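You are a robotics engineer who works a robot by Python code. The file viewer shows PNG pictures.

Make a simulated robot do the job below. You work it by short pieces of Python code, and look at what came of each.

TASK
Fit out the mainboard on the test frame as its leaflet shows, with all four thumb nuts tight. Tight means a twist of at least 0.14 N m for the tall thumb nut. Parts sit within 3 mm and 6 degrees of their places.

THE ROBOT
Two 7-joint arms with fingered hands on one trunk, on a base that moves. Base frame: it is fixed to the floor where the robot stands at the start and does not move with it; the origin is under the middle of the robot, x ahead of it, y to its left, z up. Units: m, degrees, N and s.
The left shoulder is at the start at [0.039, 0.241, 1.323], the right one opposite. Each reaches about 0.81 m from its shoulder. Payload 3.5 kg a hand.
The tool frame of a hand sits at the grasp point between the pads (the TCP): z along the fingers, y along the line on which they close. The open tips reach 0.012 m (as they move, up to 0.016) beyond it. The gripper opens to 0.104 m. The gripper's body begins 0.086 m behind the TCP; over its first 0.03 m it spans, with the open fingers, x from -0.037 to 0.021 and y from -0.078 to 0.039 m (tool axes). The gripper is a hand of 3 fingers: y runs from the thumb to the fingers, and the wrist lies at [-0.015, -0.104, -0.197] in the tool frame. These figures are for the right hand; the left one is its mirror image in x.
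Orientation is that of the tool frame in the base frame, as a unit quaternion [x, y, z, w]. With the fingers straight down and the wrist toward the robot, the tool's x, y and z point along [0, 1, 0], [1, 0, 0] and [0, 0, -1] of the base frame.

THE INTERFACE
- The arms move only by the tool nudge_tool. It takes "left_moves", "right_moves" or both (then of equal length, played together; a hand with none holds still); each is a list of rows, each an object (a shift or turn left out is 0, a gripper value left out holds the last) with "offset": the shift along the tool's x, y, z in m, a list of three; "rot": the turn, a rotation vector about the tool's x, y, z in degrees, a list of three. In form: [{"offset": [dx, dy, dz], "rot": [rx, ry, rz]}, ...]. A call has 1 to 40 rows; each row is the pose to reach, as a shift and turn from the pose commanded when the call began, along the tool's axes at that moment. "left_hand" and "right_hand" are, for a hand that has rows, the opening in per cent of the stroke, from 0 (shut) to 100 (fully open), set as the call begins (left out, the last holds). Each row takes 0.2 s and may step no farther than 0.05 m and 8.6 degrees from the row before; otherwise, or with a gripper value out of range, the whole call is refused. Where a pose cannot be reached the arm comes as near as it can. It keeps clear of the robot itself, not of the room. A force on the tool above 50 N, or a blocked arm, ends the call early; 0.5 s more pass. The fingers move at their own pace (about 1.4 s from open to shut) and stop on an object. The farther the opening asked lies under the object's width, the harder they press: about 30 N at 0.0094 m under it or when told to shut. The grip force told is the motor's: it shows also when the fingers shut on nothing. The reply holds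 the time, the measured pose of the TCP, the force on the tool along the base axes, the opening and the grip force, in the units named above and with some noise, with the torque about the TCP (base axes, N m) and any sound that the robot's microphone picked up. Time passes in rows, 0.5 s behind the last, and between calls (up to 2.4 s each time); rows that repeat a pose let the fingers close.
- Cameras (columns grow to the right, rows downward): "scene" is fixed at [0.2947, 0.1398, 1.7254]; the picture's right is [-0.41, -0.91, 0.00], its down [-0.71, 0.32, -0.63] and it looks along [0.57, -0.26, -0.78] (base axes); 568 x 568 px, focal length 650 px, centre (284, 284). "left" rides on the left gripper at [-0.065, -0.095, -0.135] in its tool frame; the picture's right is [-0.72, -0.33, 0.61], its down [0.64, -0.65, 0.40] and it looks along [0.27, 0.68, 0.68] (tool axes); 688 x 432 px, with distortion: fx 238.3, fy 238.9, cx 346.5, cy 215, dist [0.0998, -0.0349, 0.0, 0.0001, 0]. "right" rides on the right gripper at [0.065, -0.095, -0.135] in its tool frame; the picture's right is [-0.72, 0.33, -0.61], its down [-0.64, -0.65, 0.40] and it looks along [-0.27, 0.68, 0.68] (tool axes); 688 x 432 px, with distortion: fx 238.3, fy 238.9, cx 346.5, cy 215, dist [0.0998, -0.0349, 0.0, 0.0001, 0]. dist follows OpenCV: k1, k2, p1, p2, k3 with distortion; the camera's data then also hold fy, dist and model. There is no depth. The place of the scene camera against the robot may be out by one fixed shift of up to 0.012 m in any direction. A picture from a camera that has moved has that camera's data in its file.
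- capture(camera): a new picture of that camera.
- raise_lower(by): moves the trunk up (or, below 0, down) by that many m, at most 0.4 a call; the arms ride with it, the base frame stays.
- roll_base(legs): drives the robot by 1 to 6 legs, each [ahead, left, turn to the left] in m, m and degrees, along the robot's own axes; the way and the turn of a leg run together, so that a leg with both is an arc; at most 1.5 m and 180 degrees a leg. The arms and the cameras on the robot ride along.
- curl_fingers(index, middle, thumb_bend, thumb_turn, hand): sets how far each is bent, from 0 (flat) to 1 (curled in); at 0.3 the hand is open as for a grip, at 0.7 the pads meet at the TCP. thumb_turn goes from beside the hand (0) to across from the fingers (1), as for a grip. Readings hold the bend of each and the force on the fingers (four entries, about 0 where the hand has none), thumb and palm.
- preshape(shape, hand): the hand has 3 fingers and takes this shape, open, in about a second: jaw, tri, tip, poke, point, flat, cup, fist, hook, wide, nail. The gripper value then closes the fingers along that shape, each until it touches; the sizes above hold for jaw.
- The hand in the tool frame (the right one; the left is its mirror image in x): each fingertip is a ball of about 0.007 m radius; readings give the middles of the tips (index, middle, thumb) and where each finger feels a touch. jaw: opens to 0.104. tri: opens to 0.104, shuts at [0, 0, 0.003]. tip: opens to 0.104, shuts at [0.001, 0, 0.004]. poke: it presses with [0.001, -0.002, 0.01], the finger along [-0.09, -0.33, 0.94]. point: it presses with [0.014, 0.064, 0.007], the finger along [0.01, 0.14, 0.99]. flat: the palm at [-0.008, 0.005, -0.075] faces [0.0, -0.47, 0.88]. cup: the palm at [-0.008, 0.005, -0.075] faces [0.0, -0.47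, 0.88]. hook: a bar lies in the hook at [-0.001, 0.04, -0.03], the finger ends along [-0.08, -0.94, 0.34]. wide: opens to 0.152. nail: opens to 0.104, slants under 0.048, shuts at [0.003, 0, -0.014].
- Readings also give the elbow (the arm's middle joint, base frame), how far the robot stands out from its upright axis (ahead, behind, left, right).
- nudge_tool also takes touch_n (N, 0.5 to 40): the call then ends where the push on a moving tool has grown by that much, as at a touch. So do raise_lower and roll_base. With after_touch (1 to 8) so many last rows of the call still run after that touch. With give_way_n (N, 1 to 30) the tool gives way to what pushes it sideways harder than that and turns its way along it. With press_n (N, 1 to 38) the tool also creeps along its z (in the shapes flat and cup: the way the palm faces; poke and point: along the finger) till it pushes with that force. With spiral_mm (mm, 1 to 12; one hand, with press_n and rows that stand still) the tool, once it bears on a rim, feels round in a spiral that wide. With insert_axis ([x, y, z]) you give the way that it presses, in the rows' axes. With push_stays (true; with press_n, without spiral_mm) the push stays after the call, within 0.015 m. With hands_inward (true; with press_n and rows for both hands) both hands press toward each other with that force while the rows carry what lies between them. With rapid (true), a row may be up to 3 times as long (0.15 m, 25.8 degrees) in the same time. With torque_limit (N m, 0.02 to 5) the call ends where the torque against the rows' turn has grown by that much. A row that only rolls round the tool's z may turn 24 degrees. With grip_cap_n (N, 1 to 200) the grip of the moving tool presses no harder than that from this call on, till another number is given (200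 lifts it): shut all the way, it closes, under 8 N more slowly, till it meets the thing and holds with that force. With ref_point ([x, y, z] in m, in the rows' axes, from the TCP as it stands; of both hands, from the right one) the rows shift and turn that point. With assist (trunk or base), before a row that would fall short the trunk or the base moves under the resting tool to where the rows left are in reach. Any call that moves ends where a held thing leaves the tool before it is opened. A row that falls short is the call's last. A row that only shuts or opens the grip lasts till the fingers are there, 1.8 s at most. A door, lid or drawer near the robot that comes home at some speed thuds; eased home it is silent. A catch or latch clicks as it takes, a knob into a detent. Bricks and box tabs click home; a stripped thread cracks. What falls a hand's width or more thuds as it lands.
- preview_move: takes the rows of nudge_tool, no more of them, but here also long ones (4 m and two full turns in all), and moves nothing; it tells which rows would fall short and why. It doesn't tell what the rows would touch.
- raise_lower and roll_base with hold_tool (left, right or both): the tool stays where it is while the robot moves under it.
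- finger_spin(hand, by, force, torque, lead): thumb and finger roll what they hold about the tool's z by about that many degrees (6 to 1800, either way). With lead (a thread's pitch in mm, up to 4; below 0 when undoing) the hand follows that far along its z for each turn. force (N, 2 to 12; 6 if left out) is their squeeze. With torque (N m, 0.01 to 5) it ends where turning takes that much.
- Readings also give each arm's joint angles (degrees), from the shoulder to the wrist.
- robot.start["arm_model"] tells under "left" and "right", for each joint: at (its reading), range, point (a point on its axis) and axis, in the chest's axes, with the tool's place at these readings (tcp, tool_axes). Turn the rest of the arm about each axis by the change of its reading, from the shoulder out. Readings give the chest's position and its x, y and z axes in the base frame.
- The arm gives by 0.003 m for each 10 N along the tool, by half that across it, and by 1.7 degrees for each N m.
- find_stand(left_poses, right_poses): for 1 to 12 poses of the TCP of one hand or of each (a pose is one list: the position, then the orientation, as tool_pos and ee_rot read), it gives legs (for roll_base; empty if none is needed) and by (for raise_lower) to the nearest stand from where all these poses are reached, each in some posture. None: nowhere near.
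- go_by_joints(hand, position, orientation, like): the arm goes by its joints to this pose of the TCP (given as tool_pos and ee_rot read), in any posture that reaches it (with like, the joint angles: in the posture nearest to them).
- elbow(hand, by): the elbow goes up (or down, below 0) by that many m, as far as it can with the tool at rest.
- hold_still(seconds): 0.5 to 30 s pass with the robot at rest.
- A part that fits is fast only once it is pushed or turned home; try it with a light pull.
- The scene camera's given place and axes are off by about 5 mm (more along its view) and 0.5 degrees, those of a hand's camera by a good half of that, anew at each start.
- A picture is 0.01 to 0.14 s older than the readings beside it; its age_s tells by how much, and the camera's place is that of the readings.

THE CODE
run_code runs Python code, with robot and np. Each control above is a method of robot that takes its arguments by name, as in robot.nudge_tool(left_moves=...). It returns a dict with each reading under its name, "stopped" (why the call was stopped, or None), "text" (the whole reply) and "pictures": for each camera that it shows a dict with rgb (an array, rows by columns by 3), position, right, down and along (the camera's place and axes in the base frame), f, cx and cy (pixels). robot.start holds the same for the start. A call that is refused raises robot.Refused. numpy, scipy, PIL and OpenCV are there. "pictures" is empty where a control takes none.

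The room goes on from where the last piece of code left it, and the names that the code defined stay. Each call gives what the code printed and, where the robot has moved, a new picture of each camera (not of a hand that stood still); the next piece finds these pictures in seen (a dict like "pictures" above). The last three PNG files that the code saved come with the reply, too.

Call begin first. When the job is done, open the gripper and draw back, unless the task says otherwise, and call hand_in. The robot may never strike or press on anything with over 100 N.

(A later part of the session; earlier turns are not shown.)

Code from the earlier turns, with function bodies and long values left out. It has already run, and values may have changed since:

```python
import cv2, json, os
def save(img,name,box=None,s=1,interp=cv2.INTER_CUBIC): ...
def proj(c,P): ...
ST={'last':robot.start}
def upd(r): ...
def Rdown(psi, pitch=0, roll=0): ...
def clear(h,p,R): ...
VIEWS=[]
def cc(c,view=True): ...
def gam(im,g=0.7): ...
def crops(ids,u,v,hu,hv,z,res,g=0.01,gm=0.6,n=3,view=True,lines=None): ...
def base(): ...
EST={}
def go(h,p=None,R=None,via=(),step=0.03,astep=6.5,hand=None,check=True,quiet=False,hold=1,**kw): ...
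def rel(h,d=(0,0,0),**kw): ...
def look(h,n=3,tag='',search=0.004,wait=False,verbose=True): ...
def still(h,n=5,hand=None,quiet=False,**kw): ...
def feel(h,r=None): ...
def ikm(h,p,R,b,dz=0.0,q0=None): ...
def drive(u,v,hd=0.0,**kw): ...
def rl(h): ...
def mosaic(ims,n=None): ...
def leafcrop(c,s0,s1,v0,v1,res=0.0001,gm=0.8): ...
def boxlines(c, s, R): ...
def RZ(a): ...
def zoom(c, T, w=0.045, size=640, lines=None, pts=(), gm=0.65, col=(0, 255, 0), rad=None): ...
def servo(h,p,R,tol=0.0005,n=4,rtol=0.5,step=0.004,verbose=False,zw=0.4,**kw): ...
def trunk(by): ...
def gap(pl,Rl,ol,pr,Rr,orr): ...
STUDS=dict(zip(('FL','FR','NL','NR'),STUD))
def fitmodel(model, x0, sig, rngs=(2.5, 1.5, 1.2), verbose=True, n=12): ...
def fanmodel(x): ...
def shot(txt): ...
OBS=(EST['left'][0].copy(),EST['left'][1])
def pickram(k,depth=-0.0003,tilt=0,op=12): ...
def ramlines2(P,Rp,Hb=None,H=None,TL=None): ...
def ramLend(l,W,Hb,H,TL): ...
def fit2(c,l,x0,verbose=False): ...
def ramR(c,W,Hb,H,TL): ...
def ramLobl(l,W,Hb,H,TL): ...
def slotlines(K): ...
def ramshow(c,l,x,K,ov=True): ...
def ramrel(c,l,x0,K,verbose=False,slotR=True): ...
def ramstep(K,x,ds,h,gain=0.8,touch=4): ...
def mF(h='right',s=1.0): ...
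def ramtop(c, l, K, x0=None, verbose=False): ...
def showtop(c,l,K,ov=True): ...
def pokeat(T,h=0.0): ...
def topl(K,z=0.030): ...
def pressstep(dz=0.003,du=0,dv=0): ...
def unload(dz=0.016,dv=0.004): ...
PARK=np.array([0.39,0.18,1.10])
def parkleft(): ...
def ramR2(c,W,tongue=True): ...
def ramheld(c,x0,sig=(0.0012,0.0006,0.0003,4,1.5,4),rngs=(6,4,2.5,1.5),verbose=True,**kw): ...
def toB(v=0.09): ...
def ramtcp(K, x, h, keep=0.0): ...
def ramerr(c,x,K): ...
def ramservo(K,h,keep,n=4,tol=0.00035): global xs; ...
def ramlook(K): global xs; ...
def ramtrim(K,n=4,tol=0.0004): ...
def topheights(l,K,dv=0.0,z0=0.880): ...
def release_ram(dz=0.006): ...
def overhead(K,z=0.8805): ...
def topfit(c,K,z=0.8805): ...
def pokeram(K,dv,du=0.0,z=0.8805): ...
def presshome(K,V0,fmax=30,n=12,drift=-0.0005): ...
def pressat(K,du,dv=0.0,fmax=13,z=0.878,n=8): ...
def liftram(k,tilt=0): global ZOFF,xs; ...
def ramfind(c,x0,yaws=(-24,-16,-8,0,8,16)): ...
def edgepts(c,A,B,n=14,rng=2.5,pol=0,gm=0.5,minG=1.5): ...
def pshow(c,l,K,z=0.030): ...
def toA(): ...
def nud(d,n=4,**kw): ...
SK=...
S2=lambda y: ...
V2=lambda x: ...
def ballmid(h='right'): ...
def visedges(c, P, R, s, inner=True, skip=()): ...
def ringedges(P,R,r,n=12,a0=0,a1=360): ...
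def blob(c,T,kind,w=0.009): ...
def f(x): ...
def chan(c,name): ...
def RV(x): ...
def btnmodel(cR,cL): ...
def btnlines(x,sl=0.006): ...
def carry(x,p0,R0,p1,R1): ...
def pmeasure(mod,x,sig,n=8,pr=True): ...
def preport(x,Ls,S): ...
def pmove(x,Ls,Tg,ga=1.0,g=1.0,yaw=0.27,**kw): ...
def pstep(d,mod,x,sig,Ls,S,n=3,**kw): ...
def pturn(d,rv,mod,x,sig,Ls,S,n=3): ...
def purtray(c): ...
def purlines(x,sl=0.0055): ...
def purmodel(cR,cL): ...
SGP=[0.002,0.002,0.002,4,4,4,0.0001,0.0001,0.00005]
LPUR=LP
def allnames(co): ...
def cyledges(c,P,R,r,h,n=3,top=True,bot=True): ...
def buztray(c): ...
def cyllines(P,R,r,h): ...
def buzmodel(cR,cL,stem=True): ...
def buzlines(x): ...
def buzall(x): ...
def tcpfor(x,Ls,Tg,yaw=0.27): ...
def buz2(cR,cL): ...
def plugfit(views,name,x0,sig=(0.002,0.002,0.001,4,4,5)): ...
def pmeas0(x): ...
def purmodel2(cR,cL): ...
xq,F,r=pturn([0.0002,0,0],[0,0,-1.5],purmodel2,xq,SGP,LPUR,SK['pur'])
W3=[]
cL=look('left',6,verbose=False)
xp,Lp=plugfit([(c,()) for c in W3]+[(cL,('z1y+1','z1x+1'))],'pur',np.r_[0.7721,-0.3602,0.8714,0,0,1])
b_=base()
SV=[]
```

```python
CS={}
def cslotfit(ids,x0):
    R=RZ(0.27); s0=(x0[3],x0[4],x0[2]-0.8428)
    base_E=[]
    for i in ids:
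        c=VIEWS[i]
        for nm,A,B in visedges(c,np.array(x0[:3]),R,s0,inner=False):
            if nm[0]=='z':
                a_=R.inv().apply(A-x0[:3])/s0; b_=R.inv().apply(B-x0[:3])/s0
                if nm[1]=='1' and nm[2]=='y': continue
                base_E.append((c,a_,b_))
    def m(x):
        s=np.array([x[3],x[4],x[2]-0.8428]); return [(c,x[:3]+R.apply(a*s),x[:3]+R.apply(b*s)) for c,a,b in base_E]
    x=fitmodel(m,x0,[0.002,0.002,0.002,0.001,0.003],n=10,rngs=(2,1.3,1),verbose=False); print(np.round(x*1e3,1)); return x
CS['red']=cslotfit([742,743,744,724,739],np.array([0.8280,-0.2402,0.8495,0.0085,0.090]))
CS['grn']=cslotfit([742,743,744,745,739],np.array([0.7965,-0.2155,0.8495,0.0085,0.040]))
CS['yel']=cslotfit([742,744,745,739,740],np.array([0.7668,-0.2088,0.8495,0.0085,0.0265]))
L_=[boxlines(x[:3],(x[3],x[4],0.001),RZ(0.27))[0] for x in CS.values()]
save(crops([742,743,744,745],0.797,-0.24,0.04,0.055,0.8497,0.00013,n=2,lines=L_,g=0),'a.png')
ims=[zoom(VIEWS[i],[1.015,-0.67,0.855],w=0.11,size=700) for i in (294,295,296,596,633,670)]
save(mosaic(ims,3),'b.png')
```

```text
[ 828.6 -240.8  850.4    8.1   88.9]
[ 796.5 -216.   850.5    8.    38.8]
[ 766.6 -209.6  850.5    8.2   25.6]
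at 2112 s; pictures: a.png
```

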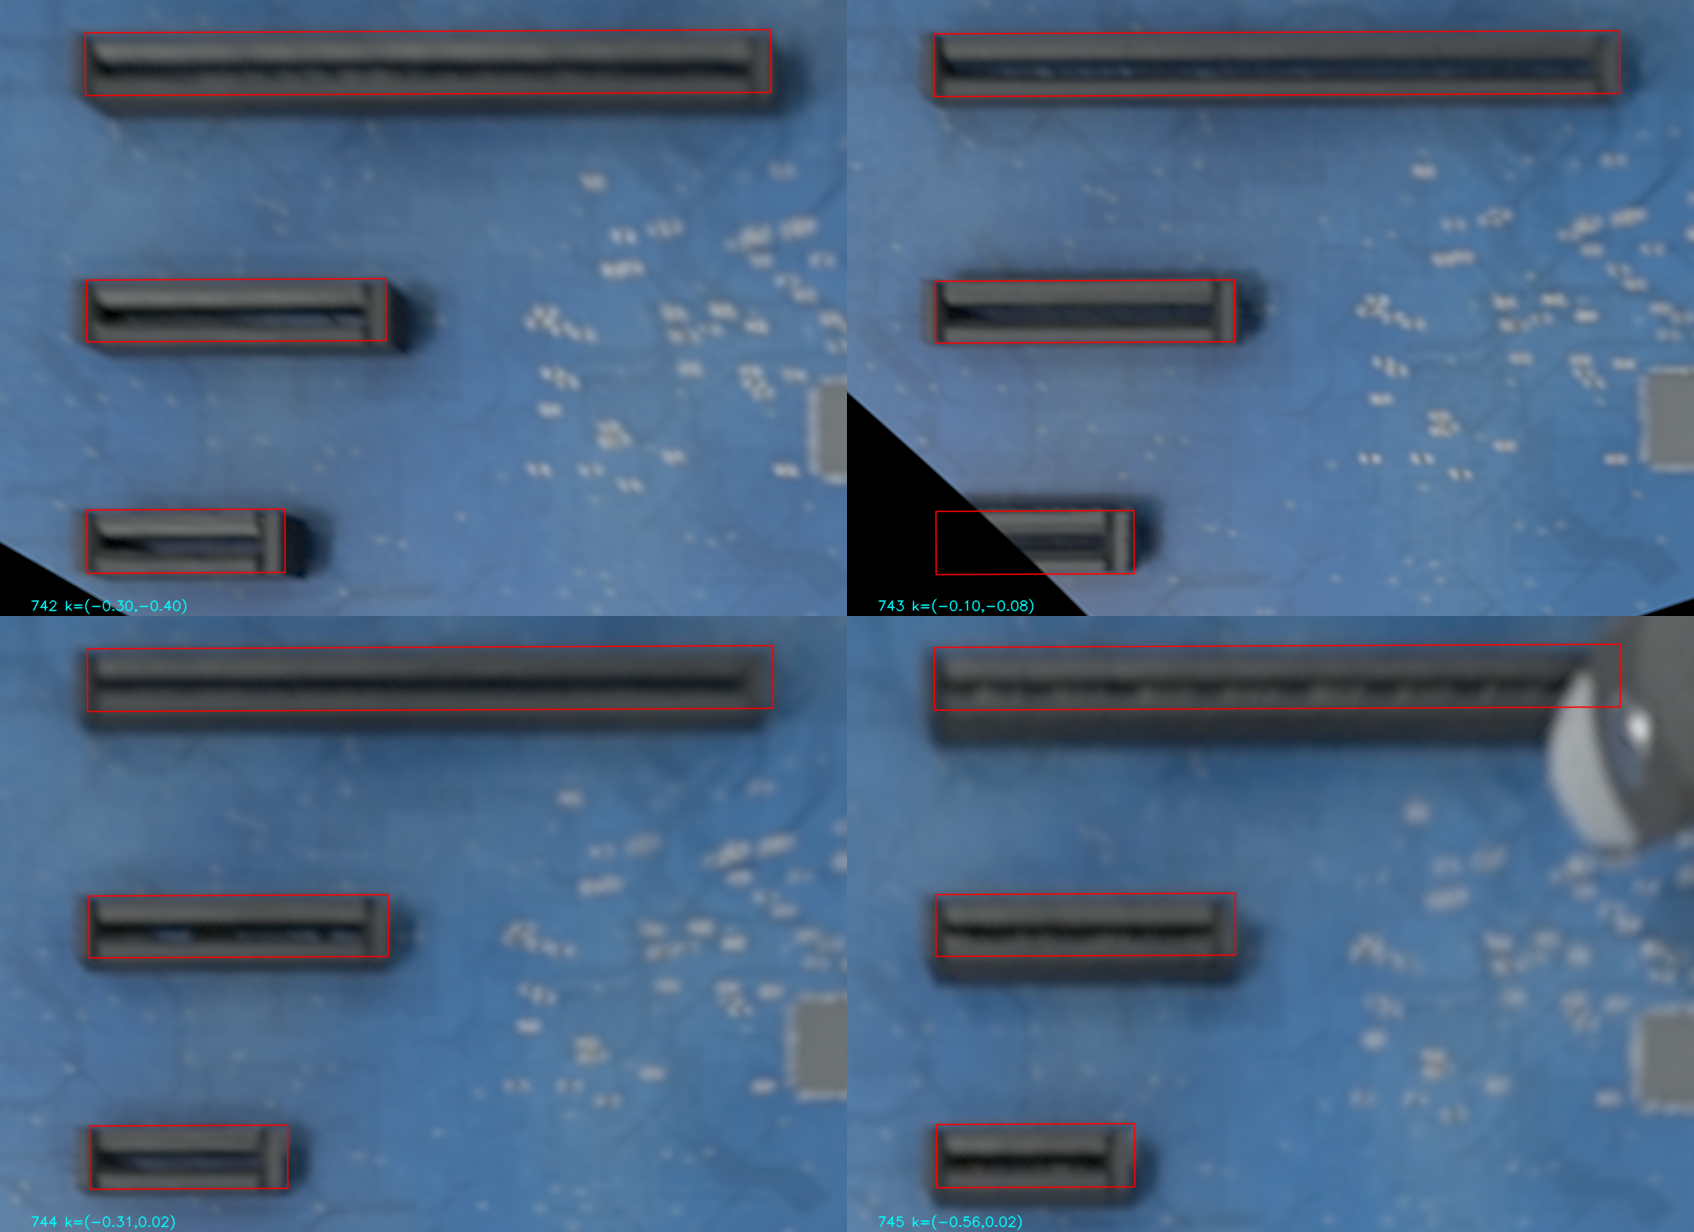

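```python
SLC={'red':np.array([0.8286,-0.2402,0.8502]),'grn':np.array([0.7965,-0.2154,0.8502]),'yel':np.array([0.7666,-0.2090,0.8502])}; TABL={'red':0.084,'grn':0.034,'yel':0.021}
ims=[zoom(VIEWS[i],[1.015,-0.67,0.855],w=0.11,size=560) for i in (294,295,296,596,633,670)]
save(mosaic(ims,3),'b.png')
```

```text
at 2112 s; pictures: b.png
```

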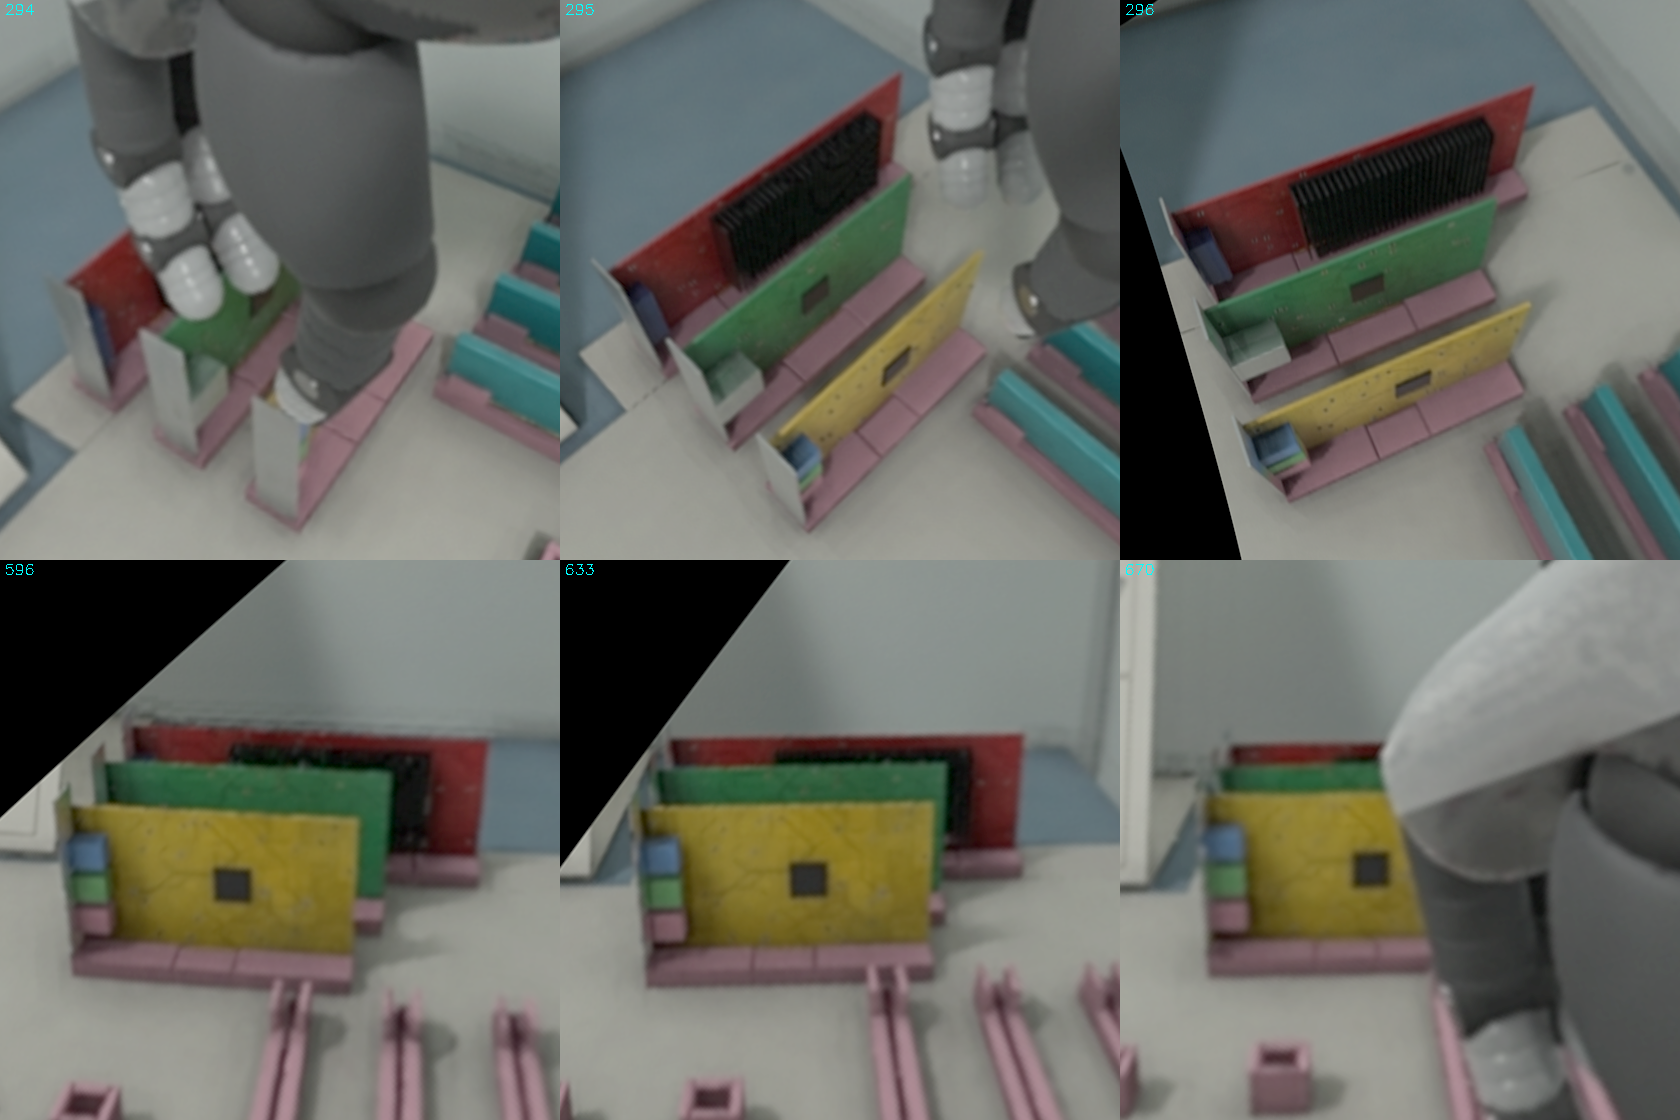

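```python
print({k:np.round(v*1e3,1) for k,v in STUDS.items()})
q0=ST['last']['right_joint angles']
for b_,dz in (((0.412,-0.187,0),0),((0.44,-0.19,0),0),((0.44,-0.19,0),-0.06),((0.44,-0.19,0),-0.12),((0.455,-0.19,0),-0.08)):
    print(b_,dz,ikm('right',[1.053,-0.68,0.874],Rdown(0),b_,dz,q0),ikm('right',[1.053,-0.68,0.95],Rdown(0),b_,dz,q0)['marg'],ikm('right',[0.825,-0.24,0.895],Rdown(0),b_,dz,q0))
def elev(c,u,v0,v1,z0,z1,res=0.00025,g=0.01,gm=0.6):
    d=cc(c); vs=np.arange(v1,v0,-res); zs_=np.arange(z1,z0,-res); V_,Z_=np.meshgrid(vs,zs_); P_=np.stack([u-(V_+0.0)*0*V_-(V_-(v0+v1)/2)*np.radians(0.27),V_,Z_],-1).reshape(-1,3)
    uv=proj(d,P_).astype(np.float32).reshape(*V_.shape,2); im=gam(cv2.remap(c['rgb'],uv[...,0],uv[...,1],cv2.INTER_CUBIC),gm); ov=im.copy()
    for v in np.arange(np.ceil(v0/g)*g,v1,g): x_=int((v1-v)/res); cv2.line(ov,(x_,0),(x_,im.shape[0]),(0,255,255),1); cv2.putText(im,'%d'%round(-v*1e3),(x_+1,10),0,0.35,(255,255,0),1)
    for z in np.arange(np.ceil(z0/g)*g,z1,g): y_=int((z1-z)/res); cv2.line(ov,(0,y_),(im.shape[1],y_),(0,255,255),1); cv2.putText(im,'%d'%round(z*1e3),(1,y_-1),0,0.35,(255,255,0),1)
    im=cv2.addWeighted(ov,0.25,im,0.75,0); cv2.putText(im,'%d u=%.4f'%(c['id'],u),(40,im.shape[0]-5),0,0.45,(0,255,255),1); return im
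save(mosaic([elev(VIEWS[i],u,-0.77,-0.585,0.815,0.90,0.00022) for u in (1.0577,1.047,1.0162,0.974) for i in (295,296)],2),'a.png')
```

```text
{'FL': array([ 965.5, -237.4,    0. ]), 'FR': array([ 965.9, -321.4,    0. ]), 'NL': array([ 873.5, -237.8,    0. ]), 'NR': array([ 873.9, -321.8,    0. ])}
(0.412, -0.187, 0) 0 {'err': 20.9, 'marg': 9, 'q': [59, 25, -4, 11, 43, -33, -41], 'elb': [0.69, -0.55, 1.19]} 9 {'err': 0.0, 'marg': 26, 'q': [10, 4, -38, 106, -16, -80, 38], 'elb': [0.51, -0.43, 1.03]}
(0.44, -0.19, 0) 0 {'err': 6.6, 'marg': 9, 'q': [58, 26, -2, 11, 43, -37, -43], 'elb': [0.72, -0.56, 1.19]} 36 {'err': 0.0, 'marg': 27, 'q': [6, 4, -40, 111, -19, -82, 39], 'elb': [0.52, -0.43, 1.02]}
(0.44, -0.19, 0) -0.06 {'err': 0.0, 'marg': 31, 'q': [53, 26, 9, 34, 29, -55, -33], 'elb': [0.7, -0.57, 1.11]} 47 {'err': 0.0, 'marg': 22, 'q': [9, 1, -39, 119, -18, -93, 33], 'elb': [0.53, -0.42, 0.97]}
(0.44, -0.19, 0) -0.12 {'err': 0.0, 'marg': 45, 'q': [51, 34, -7, 47, 40, -63, -20], 'elb': [0.69, -0.6, 1.06]} 43 {'err': 0.0, 'marg': 9, 'q': [14, -3, -38, 125, -19, -105, 29], 'elb': [0.56, -0.4, 0.91]}
(0.455, -0.19, 0) -0.08 {'err': 0.0, 'marg': 46, 'q': [46, 34, -7, 48, 42, -59, -21], 'elb': [0.69, -0.6, 1.08]} 48 {'err': 0.0, 'marg': 17, 'q': [8, 0, -40, 124, -20, -98, 33], 'elb': [0.54, -0.41, 0.94]}
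at 2112 s; pictures: a.png
```

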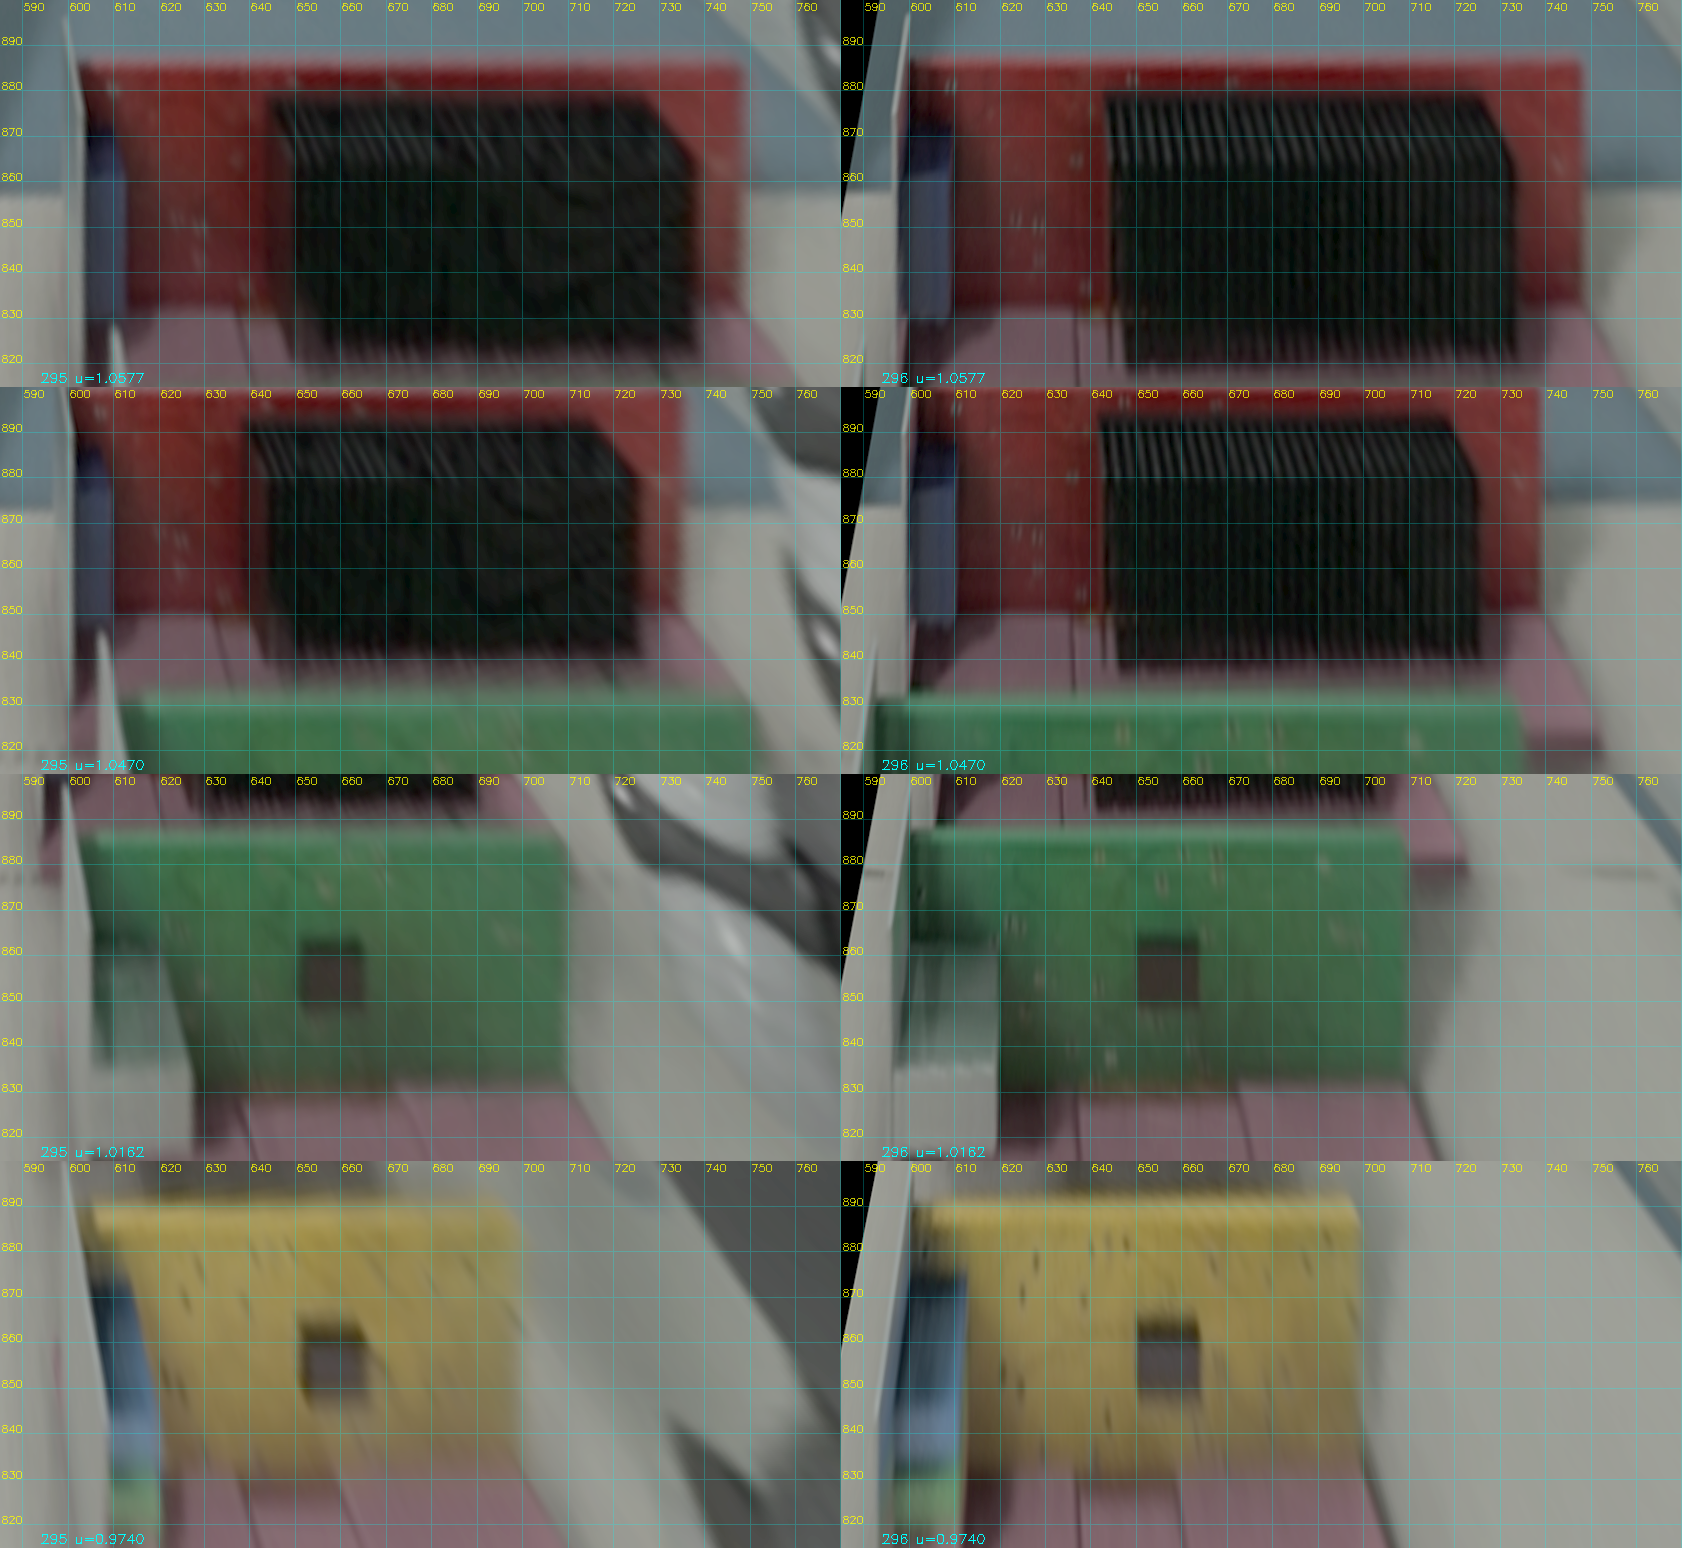

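```python
r=go('right',[0.86,-0.45,0.97],Rdown(0),via=[([0.80,-0.28,0.95],Rdown(10))],quiet=True)
r=upd(robot.preshape(shape='jaw',hand='right')); r=still('right',7,hand=22)
r=drive(0.442,-0.19); r=trunk(-0.07); r=go('right',[0.90,-0.44,0.96],Rdown(-5),quiet=True); c=rl('right'); print(base(),ST['last']['chest position'])
CV=[]
for p,psi in (([1.00,-0.66,0.96],0),([1.045,-0.68,0.935],0)):
    print(clear('right',np.array(p),Rdown(psi)))
    r=go('right',p,Rdown(psi),via=[([0.95,-0.62,0.96],Rdown(0))] if not CV else (),step=0.025); CV.append(look('right',6)['id'])
```

```text
r p=[ 856.4 -450.6  970.2] psi=0.2 z=[-0.006  0.001] F=[0.1 0.2 0.9] T=[-0.02  0.02  0.  ] op=21.1 gf=0.1 elb=[ 0.51 -0.56  1.06] q=[10, 28, -11, 119, 18, -83, 22] meanF=[-0. -0.  0.]
  tips [[5.8, 17.6, 2.5], [-10.9, 17.6, 3.2], [0.3, -19.2, 3.7]] ff [0.0, 0.0, 0.0, 0.2, 0.1, 0.0]
base [ 0.441 -0.192 -0.035] None [0.503, 0.24, 0.566, 0.449] {}
trunk None [0.5069, -0.0152, 1.2556] [0.503, 0.24, 0.588, 0.457] [-0.35, 0.404]
locate 746 r [28, 59] inl 85 med 0.12 dTCP mm [ 0.13  1.57 -1.32] drot [ 0.12 -0.1  -0.02]
[ 0.4412 -0.1898 -0.0564] [0.5066, -0.0152, 1.2556]
{'leaf': 0.243, 'wall': 0.146, 'low': 0.948}
r p=[ 998.2 -658.4  959.3] psi=-0.2 z=[-0.006 -0.002] F=[-0.3  0.9  0. ] T=[ 0.01 -0.   -0.02] op=21.1 gf=0.0 elb=[ 0.63 -0.63  1.07] q=[35, 40, 0, 80, 41, -76, -6]
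locate 747 r [0, 25] inl 24 med 0.05 dTCP mm [-0.68 -0.77 -0.14] drot [ 0.1 -0.  -0. ]
  vis p [ 998.44 -659.59  960.04] est err [ 0.61  0.46 -0.42] psi -0.15 [-0.0031  0.0012]
{'leaf': 0.208, 'wall': 0.126, 'low': 0.923}
r p=[1046.5 -680.3  932.3] psi=-0.2 z=[-0.006 -0.002] F=[-0.4 -0.1 -0.3] T=[-0.02  0.01 -0.01] op=21.1 gf=0.1 elb=[ 0.68 -0.61  1.09] q=[47, 36, -5, 57, 40, -67, -16]
locate 748 r [0, 13] inl 12 med 0.11 dTCP mm [-0.5  -1.18  0.55] drot [ 0.07 -0.    0.02]
  vis p [1046.93 -681.31  934.53] est err [-1.75  1.27  0.14] psi -0.09 [-0.0021  0.0021]
at 2128 s; pictures: scene, right, left
```

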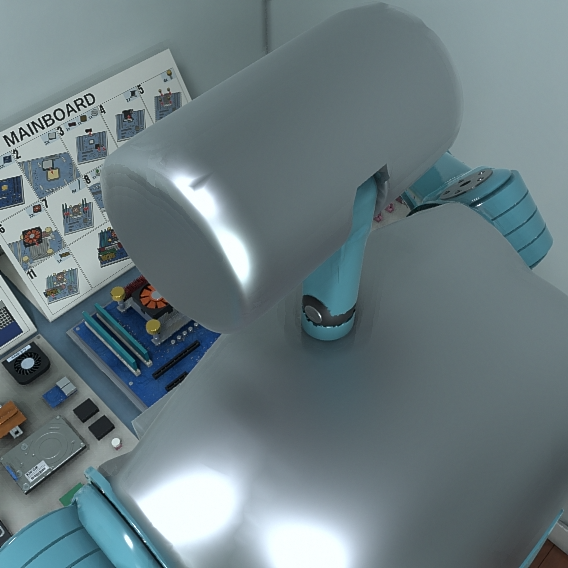

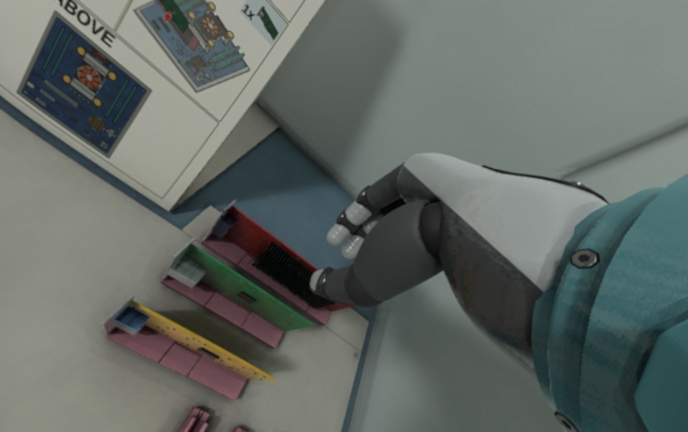

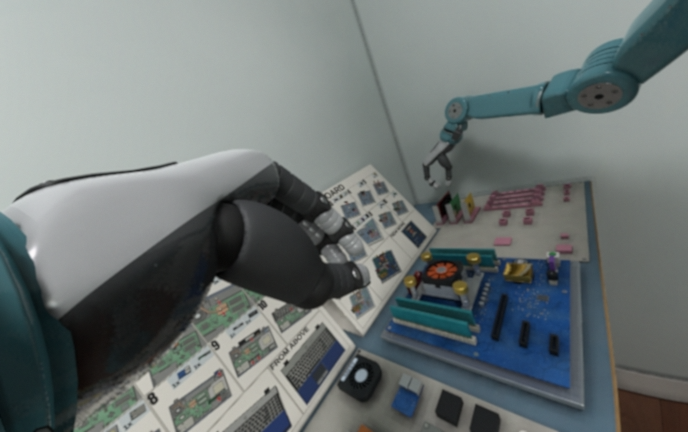

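```python
save(leafcrop(VIEWS[748],0.0,0.105,-0.56,-0.36,0.00015)[0],'leaf.png')
save(crops([747,748,295,296],1.02,-0.675,0.055,0.09,0.885,0.00022,n=2),'a.png')
```

```text
at 2128 s; pictures: leaf.png, a.png
```

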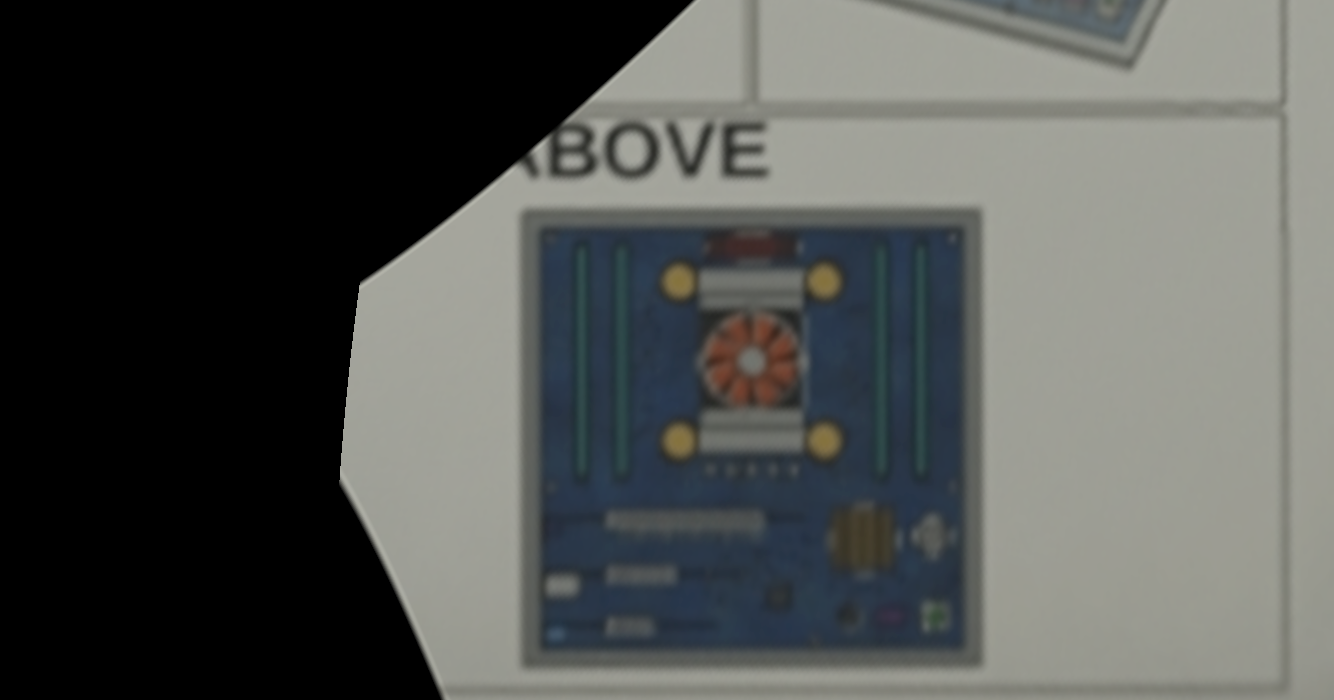

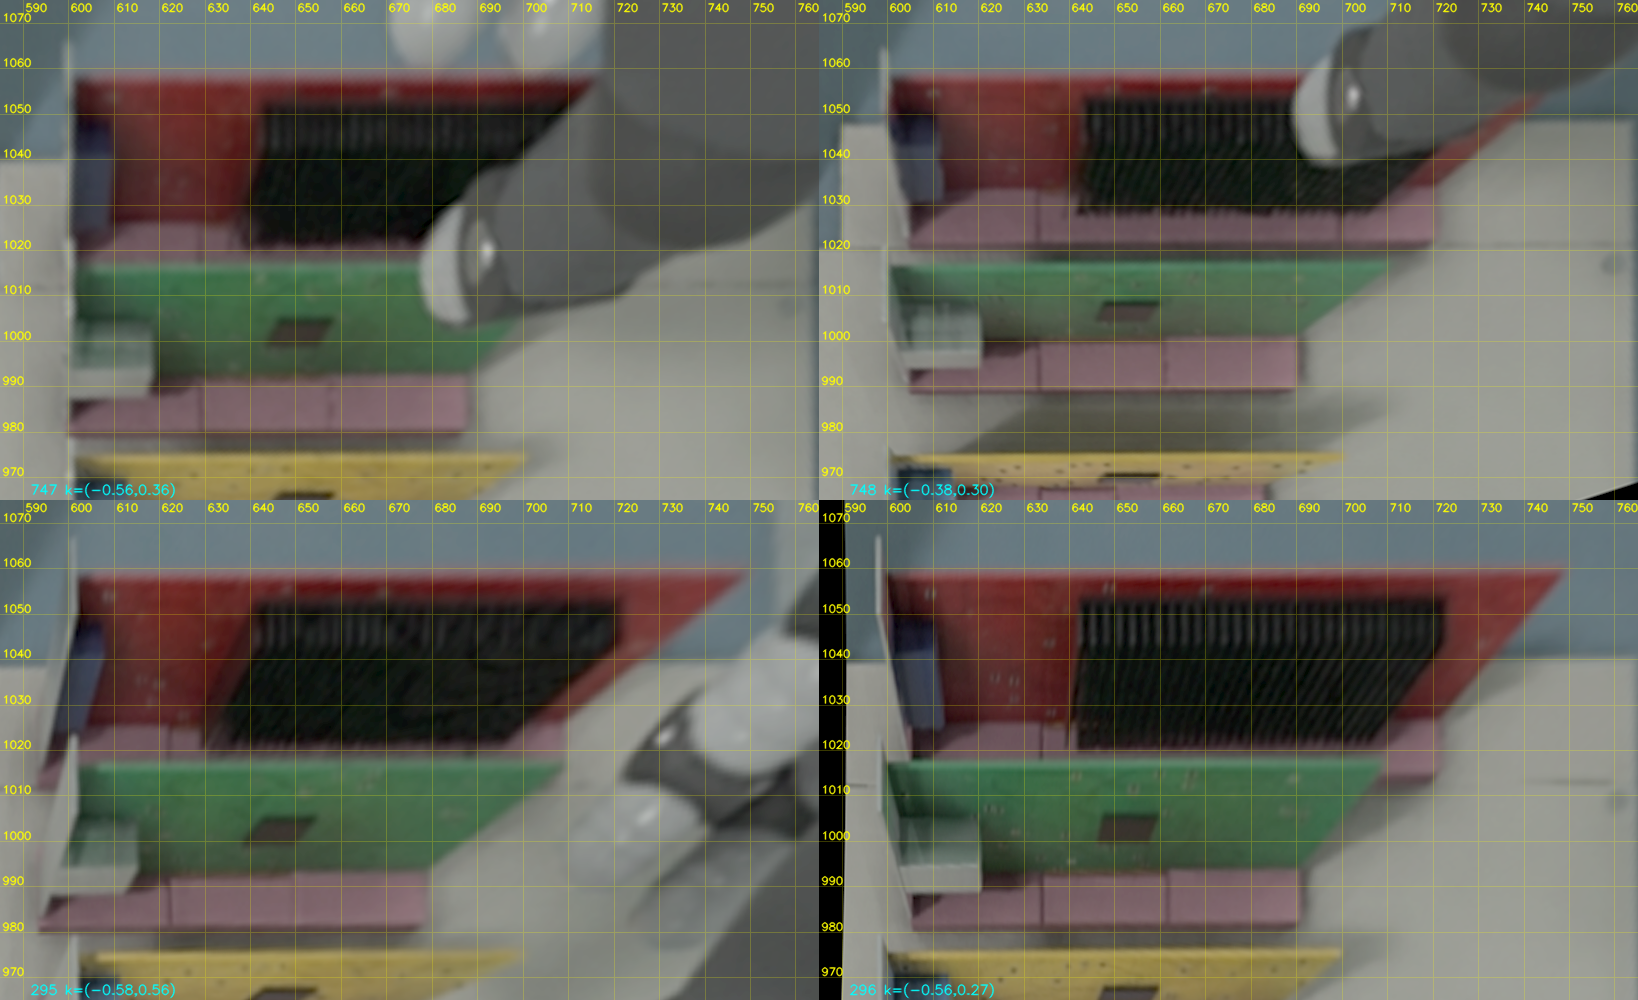

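```python
RC=Rdown(0.27,0,0); BMJ=np.array([0.0,-0.0008,0.0033]); G=np.array([1.0532,-0.677,0.872])
r=still('right',5,hand=20)
c=servo('right',G-RC.apply(BMJ)+[0,0,0.024],RC,tol=0.0006,n=3,step=0.008,touch_n=4)
def redlines(P,R):
    # P: top edge of the PCB over the tab's middle; part axes u,v,z
    V=lambda *k:P+R.apply(k)
    return boxlines(V(0,0.0045,0),(0.0016,0.150,0.0535),R)+boxlines(V(-0.0063,-0.0048,-0.0065),(0.011,0.0805,0.040),R)+boxlines(V(0,0,-0.0535),(0.0016,0.084,0.007),R)
PR=np.array([1.0587,-0.6785,0.885])
save(mosaic([zoom(c,[1.05,-0.67,0.87],w=0.07,size=800,lines=l) for l in (redlines(PR,RZ(0.27)),None)],2),'a.png')
```

```text
r p=[1046.3 -680.1  932.2] psi=-0.2 z=[-0.006 -0.002] F=[0.1 1.  0.1] T=[ 0.   -0.04 -0.02] op=18.8 gf=0.0 elb=[ 0.68 -0.61  1.09] q=[47, 36, -5, 57, 40, -67, -16] meanF=[-0.1 -0.1 -0. ]
  tips [[6.4, 17.1, 4.5], [-11.5, 17.3, 3.8], [0.3, -19.2, 3.7]] ff [0.0, 0.1, 0.0, 0.1, 0.0, 0.0]
servo 2 p [1054.25 -676.74  899.15] err [ 0.25  0.26 -0.15] rot [0.13 0.09 0.07] F [0.5 0.8 0.5]
at 2132 s; pictures: scene, right, a.png
```

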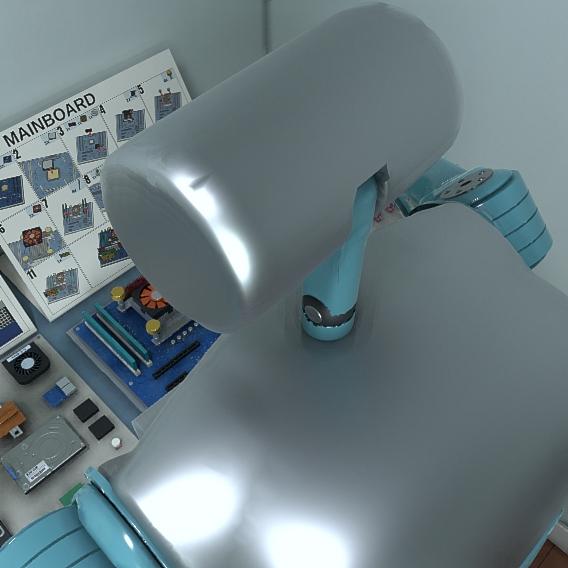

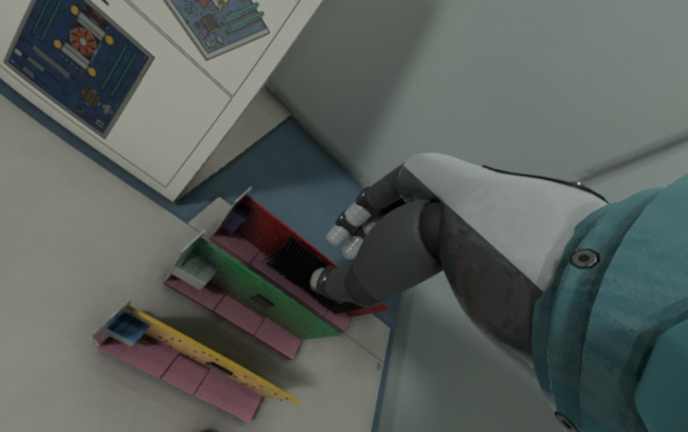

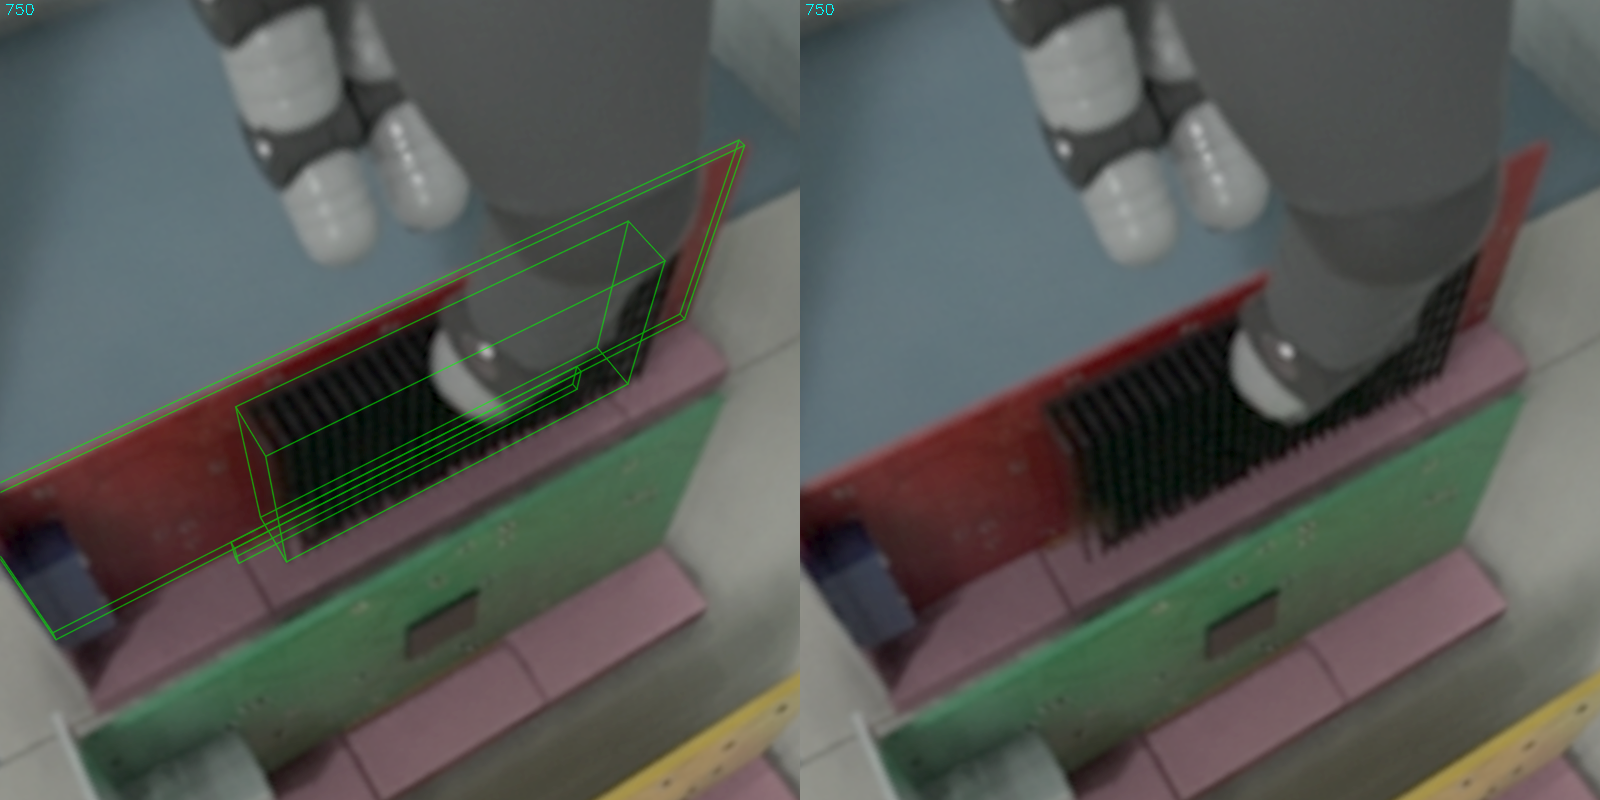

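```python
G=np.array([1.0530,-0.678,0.872])
r=go('right',G-RC.apply(BMJ)+[0,0,0.010],RC,step=0.004,touch_n=3.5); c=look('right',4); feel('right')
if not r['stopped']:
    r=go('right',G-RC.apply(BMJ),RC,step=0.003,touch_n=3.5); c=look('right',4); feel('right')
save(mosaic([zoom(c,[1.05,-0.67,0.87],w=0.06,size=800,lines=l) for l in (redlines(PR+[0,-0.001,0],RZ(0.27)),None)],2),'a.png')
```

```text
r p=[1054.4 -677.7  884.6] psi=0.4 z=[ 0.002 -0.006] F=[ 0.3 -0.2 -0.1] T=[ 0.03 -0.    0.03] op=18.8 gf=0.1 elb=[ 0.69 -0.59  1.09] q=[48, 33, -5, 48, 40, -58, -21]
locate 751 r [0, 8] inl 6 med 0.18 dTCP mm [-0.78 -0.93  1.08] drot [ 0.14  0.01 -0.02]
  vis p [1054.   -678.7   885.59] est err [-0.16  0.72 -0.35] psi 0.39 [ 0.0063 -0.0046]
  tips [[6.4, 17.1, 4.5], [-11.5, 17.3, 3.8], [-0.3, -16.9, 2.9]] ff [0.1, 0.0, 0.0, 0.1, 0.1, 0.0]
r p=[1053.1 -676.4  875.9] psi=-0.1 z=[-0.006 -0.002] F=[ 0.  -0.4  0. ] T=[ 0.02 -0.01  0.02] op=18.8 gf=0.1 elb=[ 0.69 -0.6   1.09] q=[48, 33, -5, 46, 40, -57, -21]
locate 752 r [0, 5] inl 3 med 0.26 dTCP mm [-1.12 -0.04  1.37] drot [0.17 0.03 0.05]
  vis p [1054.24 -677.27  875.79] est err [-0.49 -0.6  -0.44] psi -0.06 [-0.0039  0.003 ]
  tips [[6.4, 17.1, 4.5], [-11.5, 17.3, 3.8], [-0.3, -16.9, 2.9]] ff [0.0, 0.0, 0.0, 0.0, 0.0, 0.1]
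at 2134 s; pictures: scene, right, a.png
```

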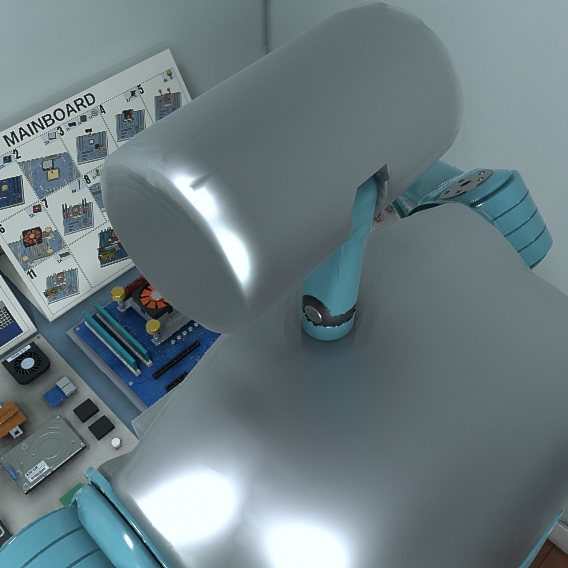

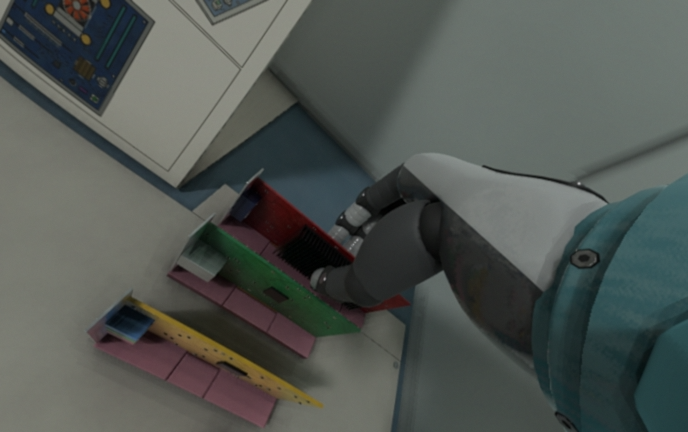

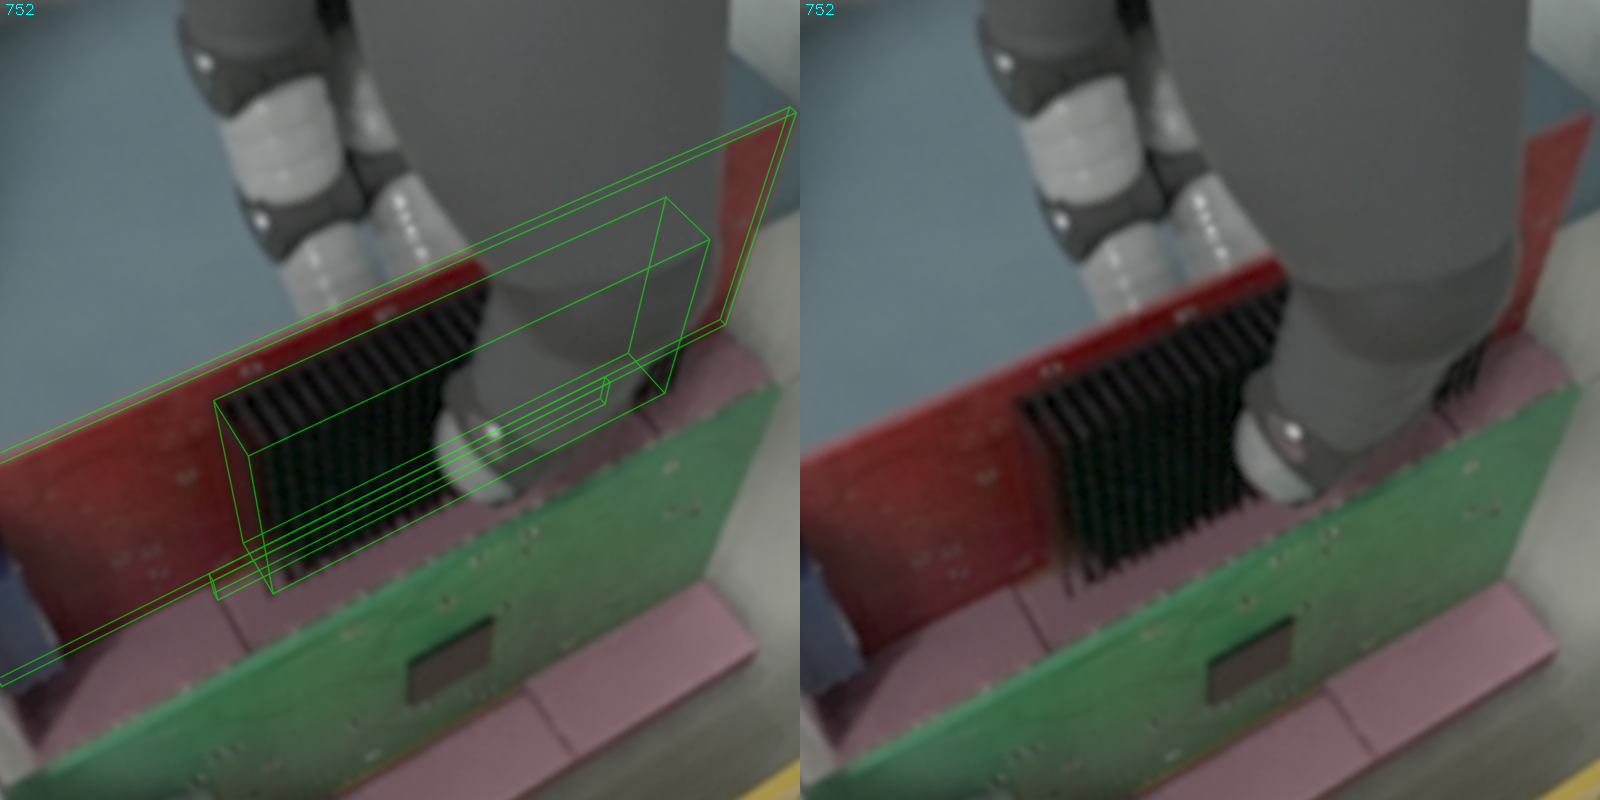

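```python
r=rel('right',(-0.0008,0,0),quiet=True); ST['F0']=mF(s=0.5)
r=still('right',9,hand=0,grip_cap_n=24); F=mF(s=0.5); print(np.round(F-ST['F0'],1)); cg=look('right',4,verbose=False)
r=rel('right',(0,0,0.014),step=0.002,touch_n=10); feel('right'); F=mF(s=0.5); print(np.round(F-ST['F0'],1)); ch=look('right',4,verbose=False)
save(mosaic([zoom(c,[1.05,-0.67,0.87+dz],w=0.08,size=800,lines=redlines(PR+[-0.0005,-0.001,dz],RZ(0.27))) for c,dz in ((cg,0),(ch,0.014))],2),'a.png')
```

```text
r p=[1052.5 -676.   875.2] psi=-0.0 z=[-0.004 -0.001] F=[-0.1  0.1 -0.8] T=[-0.01 -0.03  0.02] op=8.8 gf=23.9 elb=[ 0.68 -0.59  1.08] q=[47, 33, -5, 47, 40, -57, -21] {'right_touch': [[0.0062, 0.0069, 0.0034], [-0.011, 0.0068, 0.0037], [0.0, -0.006, 0.0024]]} meanF=[ 0.3 -0.5  0.2]
  tips [[5.6, 11.1, 2.6], [-10.4, 10.8, 3.7], [0.5, -10.7, 1.9]] ff [13.3, 8.3, 0.1, 0.1, 20.9, 0.0]
[-0.  -0.8  0.4]
r p=[1051.  -675.7  889.7] psi=-0.2 z=[-0.005 -0.003] F=[ 0.2 -0.3 -2.1] T=[-0.   -0.01 -0.01] op=8.8 gf=24.2 elb=[ 0.69 -0.59  1.09] q=[47, 33, -5, 50, 40, -60, -19] {'right_touch': [[0.006, 0.0067, 0.0032], [-0.0111, 0.0058, 0.0036], [-0.0005, -0.0059, 0.0025]]}
  tips [[5.6, 11.1, 2.6], [-10.4, 10.8, 3.7], [0.5, -10.7, 1.9]] ff [13.4, 7.6, 0.1, 0.0, 21.0, 0.0]
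[-0.7 -0.5 -1.2]
at 2141 s; pictures: scene, right, a.png
```

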